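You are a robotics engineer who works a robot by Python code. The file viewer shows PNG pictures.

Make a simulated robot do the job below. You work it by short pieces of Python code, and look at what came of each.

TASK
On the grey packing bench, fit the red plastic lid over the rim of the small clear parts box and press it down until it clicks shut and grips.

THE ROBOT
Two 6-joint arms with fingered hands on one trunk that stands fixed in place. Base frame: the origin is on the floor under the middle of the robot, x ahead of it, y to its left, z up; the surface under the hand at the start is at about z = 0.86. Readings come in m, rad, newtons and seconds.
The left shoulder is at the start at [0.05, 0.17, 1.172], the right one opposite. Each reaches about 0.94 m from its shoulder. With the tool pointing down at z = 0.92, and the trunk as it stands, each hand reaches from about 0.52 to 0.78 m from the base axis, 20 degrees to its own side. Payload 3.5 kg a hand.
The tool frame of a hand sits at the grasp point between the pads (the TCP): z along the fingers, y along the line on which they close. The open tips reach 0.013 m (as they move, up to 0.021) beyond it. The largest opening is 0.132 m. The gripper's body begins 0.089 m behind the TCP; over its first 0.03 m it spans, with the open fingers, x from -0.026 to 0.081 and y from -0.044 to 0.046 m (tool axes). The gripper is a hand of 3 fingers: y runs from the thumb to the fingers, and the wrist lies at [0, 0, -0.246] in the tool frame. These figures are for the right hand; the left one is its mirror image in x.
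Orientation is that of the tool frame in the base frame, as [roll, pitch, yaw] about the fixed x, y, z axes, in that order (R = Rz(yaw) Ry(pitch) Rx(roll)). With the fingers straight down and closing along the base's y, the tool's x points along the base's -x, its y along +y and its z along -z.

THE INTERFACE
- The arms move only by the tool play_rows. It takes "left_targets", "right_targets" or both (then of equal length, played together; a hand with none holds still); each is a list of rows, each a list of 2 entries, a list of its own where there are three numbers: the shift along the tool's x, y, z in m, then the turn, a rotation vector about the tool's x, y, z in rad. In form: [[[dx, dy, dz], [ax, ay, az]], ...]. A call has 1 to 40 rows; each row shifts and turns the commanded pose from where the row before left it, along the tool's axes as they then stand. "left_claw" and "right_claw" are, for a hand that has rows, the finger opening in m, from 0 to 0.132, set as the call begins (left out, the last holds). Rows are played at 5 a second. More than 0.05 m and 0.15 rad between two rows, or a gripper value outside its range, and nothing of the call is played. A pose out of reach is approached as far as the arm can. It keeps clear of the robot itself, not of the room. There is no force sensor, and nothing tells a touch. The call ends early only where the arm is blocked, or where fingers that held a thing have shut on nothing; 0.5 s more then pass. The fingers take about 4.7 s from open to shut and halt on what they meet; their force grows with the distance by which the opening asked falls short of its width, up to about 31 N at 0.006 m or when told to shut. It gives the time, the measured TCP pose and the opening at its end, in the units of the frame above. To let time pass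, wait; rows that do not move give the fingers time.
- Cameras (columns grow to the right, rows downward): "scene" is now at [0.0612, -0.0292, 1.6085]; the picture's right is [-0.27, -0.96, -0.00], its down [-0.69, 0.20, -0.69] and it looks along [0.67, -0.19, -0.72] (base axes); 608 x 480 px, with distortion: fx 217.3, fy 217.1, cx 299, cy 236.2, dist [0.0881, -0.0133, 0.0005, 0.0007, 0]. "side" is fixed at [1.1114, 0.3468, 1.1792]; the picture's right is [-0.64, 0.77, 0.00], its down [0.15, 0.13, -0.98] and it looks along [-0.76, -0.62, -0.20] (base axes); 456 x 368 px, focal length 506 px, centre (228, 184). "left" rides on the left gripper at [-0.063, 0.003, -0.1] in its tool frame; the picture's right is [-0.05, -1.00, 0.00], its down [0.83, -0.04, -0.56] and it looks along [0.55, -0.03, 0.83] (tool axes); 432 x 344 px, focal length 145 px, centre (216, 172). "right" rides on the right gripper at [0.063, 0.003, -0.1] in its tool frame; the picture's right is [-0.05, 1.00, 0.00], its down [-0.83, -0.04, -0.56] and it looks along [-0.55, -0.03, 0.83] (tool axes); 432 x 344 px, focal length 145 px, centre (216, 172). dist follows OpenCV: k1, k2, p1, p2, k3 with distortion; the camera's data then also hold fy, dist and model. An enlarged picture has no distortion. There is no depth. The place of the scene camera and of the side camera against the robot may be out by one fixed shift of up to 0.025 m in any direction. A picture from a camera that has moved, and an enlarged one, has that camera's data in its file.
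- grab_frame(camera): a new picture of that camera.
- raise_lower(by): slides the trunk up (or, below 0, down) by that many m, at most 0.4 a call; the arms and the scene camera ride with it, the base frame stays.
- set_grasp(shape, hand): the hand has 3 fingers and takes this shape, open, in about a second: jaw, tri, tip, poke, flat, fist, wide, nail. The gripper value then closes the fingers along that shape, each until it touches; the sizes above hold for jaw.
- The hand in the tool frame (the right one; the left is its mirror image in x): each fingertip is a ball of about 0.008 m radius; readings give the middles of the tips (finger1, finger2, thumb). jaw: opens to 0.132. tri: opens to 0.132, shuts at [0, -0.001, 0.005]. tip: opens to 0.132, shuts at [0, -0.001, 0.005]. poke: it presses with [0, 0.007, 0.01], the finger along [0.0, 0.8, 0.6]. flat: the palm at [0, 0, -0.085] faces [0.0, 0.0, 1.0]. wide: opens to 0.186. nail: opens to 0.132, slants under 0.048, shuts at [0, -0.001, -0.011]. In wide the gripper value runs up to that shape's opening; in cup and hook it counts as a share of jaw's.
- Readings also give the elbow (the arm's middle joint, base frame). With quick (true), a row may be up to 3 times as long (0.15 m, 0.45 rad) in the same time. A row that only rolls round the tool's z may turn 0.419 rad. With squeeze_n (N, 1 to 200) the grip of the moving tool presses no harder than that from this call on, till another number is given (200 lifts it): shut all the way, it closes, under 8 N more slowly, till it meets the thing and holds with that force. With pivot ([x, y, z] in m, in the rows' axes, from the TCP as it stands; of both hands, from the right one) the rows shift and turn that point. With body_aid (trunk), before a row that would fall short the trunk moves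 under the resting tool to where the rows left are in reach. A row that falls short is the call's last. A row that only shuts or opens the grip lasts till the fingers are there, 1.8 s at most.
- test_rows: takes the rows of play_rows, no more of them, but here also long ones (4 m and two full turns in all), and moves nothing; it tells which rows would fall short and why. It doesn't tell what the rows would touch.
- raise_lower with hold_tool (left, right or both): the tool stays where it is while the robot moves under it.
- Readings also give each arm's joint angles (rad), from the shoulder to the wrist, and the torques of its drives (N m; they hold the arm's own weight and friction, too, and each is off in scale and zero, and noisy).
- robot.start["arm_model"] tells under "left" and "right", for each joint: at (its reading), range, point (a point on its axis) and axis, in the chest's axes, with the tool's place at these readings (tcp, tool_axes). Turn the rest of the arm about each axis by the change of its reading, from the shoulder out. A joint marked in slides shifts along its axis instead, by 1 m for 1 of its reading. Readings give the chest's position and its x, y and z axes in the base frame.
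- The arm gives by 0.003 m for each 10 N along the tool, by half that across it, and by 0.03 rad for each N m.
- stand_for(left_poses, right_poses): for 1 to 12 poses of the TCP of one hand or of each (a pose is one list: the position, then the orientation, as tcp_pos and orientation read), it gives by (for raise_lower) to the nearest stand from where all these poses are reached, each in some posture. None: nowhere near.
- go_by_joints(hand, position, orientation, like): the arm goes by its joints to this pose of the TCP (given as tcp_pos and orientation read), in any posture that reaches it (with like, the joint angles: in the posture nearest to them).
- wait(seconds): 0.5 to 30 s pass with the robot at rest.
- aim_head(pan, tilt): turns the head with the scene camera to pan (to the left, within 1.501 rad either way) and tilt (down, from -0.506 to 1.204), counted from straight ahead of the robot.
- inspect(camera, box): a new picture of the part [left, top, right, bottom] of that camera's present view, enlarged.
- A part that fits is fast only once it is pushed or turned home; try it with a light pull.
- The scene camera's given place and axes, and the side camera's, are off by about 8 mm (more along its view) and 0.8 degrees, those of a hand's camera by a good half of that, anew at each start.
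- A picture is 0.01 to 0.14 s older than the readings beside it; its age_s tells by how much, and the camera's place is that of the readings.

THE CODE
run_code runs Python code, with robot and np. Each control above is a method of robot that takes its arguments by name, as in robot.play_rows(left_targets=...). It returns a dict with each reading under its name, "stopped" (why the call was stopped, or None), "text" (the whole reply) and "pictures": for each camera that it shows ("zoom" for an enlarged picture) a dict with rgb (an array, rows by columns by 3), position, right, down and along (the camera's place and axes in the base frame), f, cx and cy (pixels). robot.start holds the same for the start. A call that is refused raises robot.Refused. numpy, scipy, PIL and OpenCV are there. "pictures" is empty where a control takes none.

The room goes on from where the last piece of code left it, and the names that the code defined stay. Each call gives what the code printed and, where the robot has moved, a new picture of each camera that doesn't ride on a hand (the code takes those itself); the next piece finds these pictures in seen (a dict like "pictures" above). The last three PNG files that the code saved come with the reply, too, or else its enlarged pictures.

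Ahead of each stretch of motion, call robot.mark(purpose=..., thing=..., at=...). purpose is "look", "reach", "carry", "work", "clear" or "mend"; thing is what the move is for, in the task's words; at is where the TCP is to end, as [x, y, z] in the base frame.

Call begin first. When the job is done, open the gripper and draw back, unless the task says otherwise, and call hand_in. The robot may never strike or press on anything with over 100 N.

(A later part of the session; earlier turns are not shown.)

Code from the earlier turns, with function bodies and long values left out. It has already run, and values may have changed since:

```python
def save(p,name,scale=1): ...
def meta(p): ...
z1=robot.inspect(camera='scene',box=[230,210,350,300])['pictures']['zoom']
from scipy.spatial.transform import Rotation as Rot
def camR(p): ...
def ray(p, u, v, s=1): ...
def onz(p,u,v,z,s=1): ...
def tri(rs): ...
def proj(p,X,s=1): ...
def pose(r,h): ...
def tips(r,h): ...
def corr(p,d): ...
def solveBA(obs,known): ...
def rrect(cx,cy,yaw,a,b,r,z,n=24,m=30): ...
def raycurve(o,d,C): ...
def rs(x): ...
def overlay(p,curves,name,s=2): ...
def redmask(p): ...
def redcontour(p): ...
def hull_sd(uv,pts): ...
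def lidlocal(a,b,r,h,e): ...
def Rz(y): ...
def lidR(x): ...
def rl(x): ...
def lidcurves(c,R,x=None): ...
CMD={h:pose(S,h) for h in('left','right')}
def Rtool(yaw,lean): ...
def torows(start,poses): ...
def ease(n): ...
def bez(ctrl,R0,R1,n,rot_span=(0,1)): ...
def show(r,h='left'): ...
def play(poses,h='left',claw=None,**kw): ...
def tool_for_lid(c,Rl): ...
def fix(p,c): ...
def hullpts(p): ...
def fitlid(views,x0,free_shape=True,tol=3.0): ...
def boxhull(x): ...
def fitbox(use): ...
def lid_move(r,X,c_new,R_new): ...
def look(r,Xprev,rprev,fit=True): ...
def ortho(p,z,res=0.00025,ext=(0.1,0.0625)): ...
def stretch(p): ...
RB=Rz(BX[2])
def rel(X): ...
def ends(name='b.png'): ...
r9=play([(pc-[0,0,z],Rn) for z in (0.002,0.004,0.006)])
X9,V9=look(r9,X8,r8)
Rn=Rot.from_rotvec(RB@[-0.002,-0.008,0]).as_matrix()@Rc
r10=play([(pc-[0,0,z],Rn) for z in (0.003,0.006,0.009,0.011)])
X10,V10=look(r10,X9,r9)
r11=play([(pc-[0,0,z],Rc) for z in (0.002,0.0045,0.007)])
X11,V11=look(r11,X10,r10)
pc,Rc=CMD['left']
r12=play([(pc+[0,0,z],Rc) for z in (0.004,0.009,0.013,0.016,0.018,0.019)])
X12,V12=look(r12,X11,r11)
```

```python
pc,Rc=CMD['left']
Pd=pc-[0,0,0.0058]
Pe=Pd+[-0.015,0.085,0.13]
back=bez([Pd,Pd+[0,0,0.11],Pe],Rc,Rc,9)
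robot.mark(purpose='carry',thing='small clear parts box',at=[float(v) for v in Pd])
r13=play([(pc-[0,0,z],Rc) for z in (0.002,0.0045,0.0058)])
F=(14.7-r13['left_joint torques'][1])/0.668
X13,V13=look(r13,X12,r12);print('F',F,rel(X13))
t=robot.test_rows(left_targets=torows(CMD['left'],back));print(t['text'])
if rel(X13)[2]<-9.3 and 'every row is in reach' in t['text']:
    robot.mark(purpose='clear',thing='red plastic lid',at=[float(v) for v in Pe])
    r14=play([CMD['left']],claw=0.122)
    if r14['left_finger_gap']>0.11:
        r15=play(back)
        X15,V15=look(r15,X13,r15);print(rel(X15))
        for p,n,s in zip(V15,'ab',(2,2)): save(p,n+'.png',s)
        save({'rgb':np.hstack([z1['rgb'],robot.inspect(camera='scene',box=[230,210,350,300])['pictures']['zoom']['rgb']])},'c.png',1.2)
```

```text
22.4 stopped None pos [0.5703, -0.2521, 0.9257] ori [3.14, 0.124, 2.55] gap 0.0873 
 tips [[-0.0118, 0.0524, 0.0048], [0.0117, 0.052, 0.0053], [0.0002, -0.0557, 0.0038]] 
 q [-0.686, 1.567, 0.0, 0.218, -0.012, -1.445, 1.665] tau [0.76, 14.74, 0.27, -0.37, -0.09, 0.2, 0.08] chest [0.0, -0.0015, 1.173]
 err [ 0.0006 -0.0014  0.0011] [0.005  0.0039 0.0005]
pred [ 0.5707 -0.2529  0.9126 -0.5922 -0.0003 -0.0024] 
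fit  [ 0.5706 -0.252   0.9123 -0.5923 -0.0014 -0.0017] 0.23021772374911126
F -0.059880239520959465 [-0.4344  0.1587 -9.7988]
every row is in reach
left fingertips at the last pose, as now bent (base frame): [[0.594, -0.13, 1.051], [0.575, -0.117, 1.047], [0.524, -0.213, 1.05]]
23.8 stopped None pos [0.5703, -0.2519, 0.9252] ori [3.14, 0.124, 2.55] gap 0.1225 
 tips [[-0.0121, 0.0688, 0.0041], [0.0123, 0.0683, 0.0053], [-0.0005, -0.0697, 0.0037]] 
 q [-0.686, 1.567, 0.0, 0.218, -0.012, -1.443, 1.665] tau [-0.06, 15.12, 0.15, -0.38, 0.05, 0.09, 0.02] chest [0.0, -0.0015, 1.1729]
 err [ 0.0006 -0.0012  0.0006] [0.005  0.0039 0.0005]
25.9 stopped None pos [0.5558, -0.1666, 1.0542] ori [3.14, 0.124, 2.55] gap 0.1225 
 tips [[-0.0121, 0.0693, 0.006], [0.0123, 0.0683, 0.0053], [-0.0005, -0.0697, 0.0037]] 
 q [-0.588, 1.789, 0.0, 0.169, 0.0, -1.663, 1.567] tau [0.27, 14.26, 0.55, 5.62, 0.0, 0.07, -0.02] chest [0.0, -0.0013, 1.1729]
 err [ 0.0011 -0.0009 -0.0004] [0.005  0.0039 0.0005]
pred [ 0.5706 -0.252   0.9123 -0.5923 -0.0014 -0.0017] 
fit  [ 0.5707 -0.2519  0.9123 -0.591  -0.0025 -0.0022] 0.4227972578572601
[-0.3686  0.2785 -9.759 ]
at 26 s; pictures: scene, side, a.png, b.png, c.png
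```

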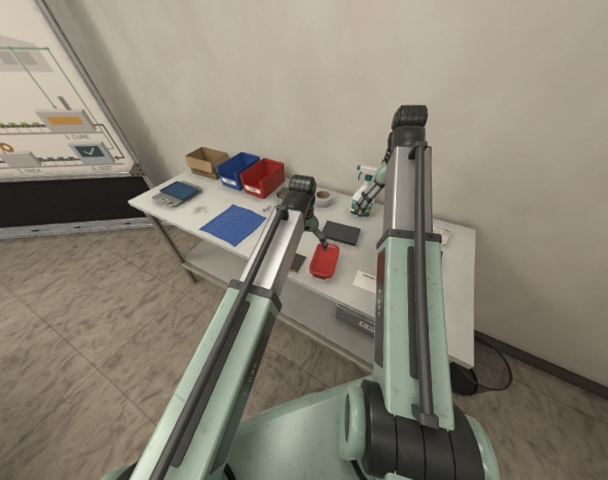

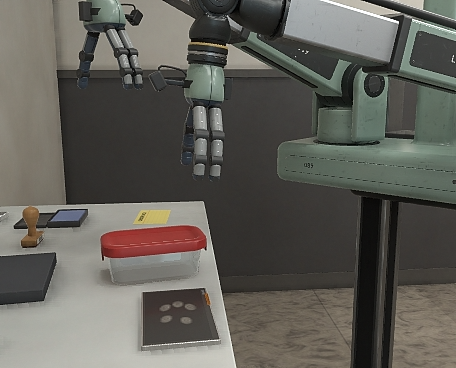

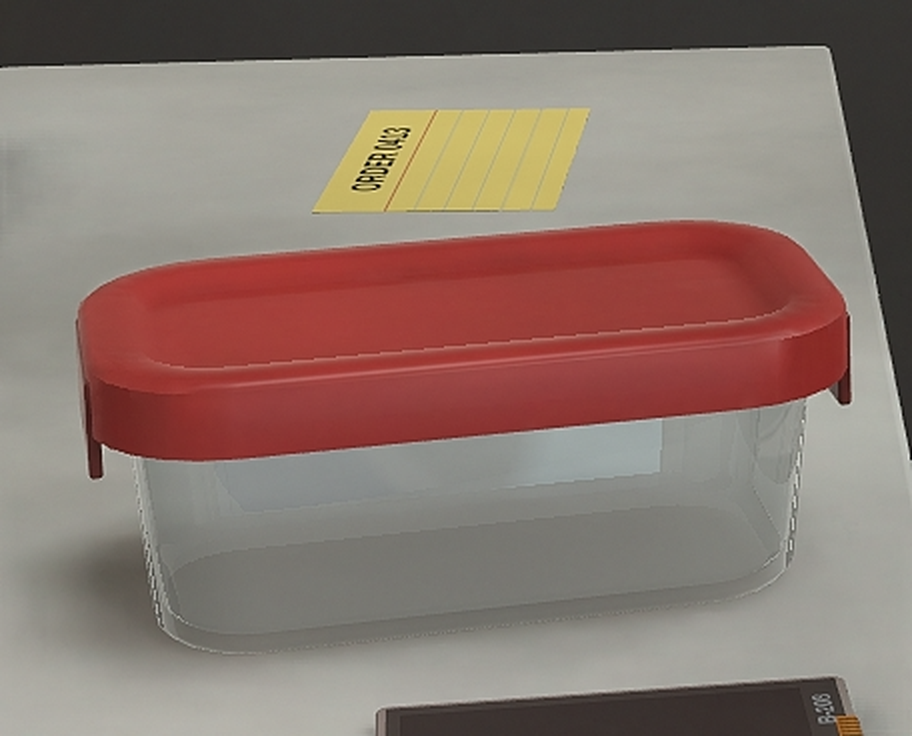

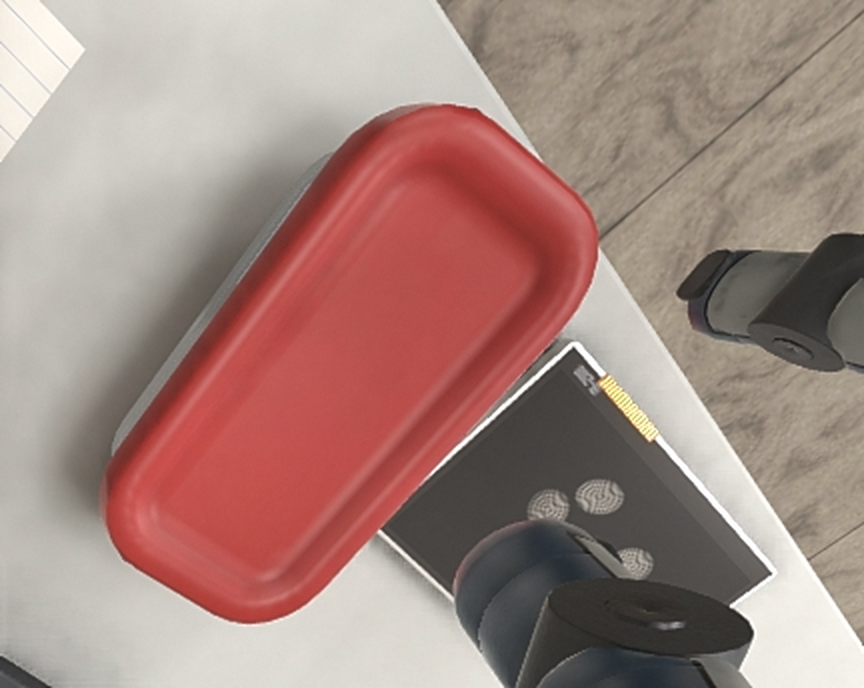

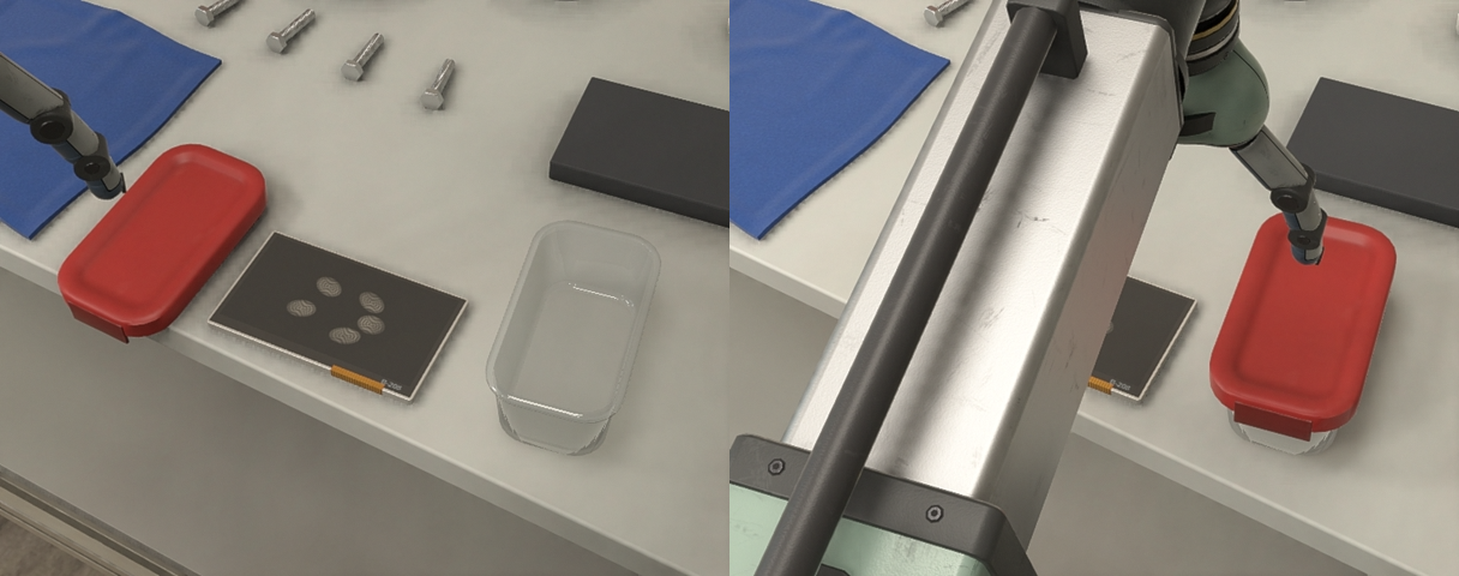

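Request:
hand_in()

```text
Handed in.
```

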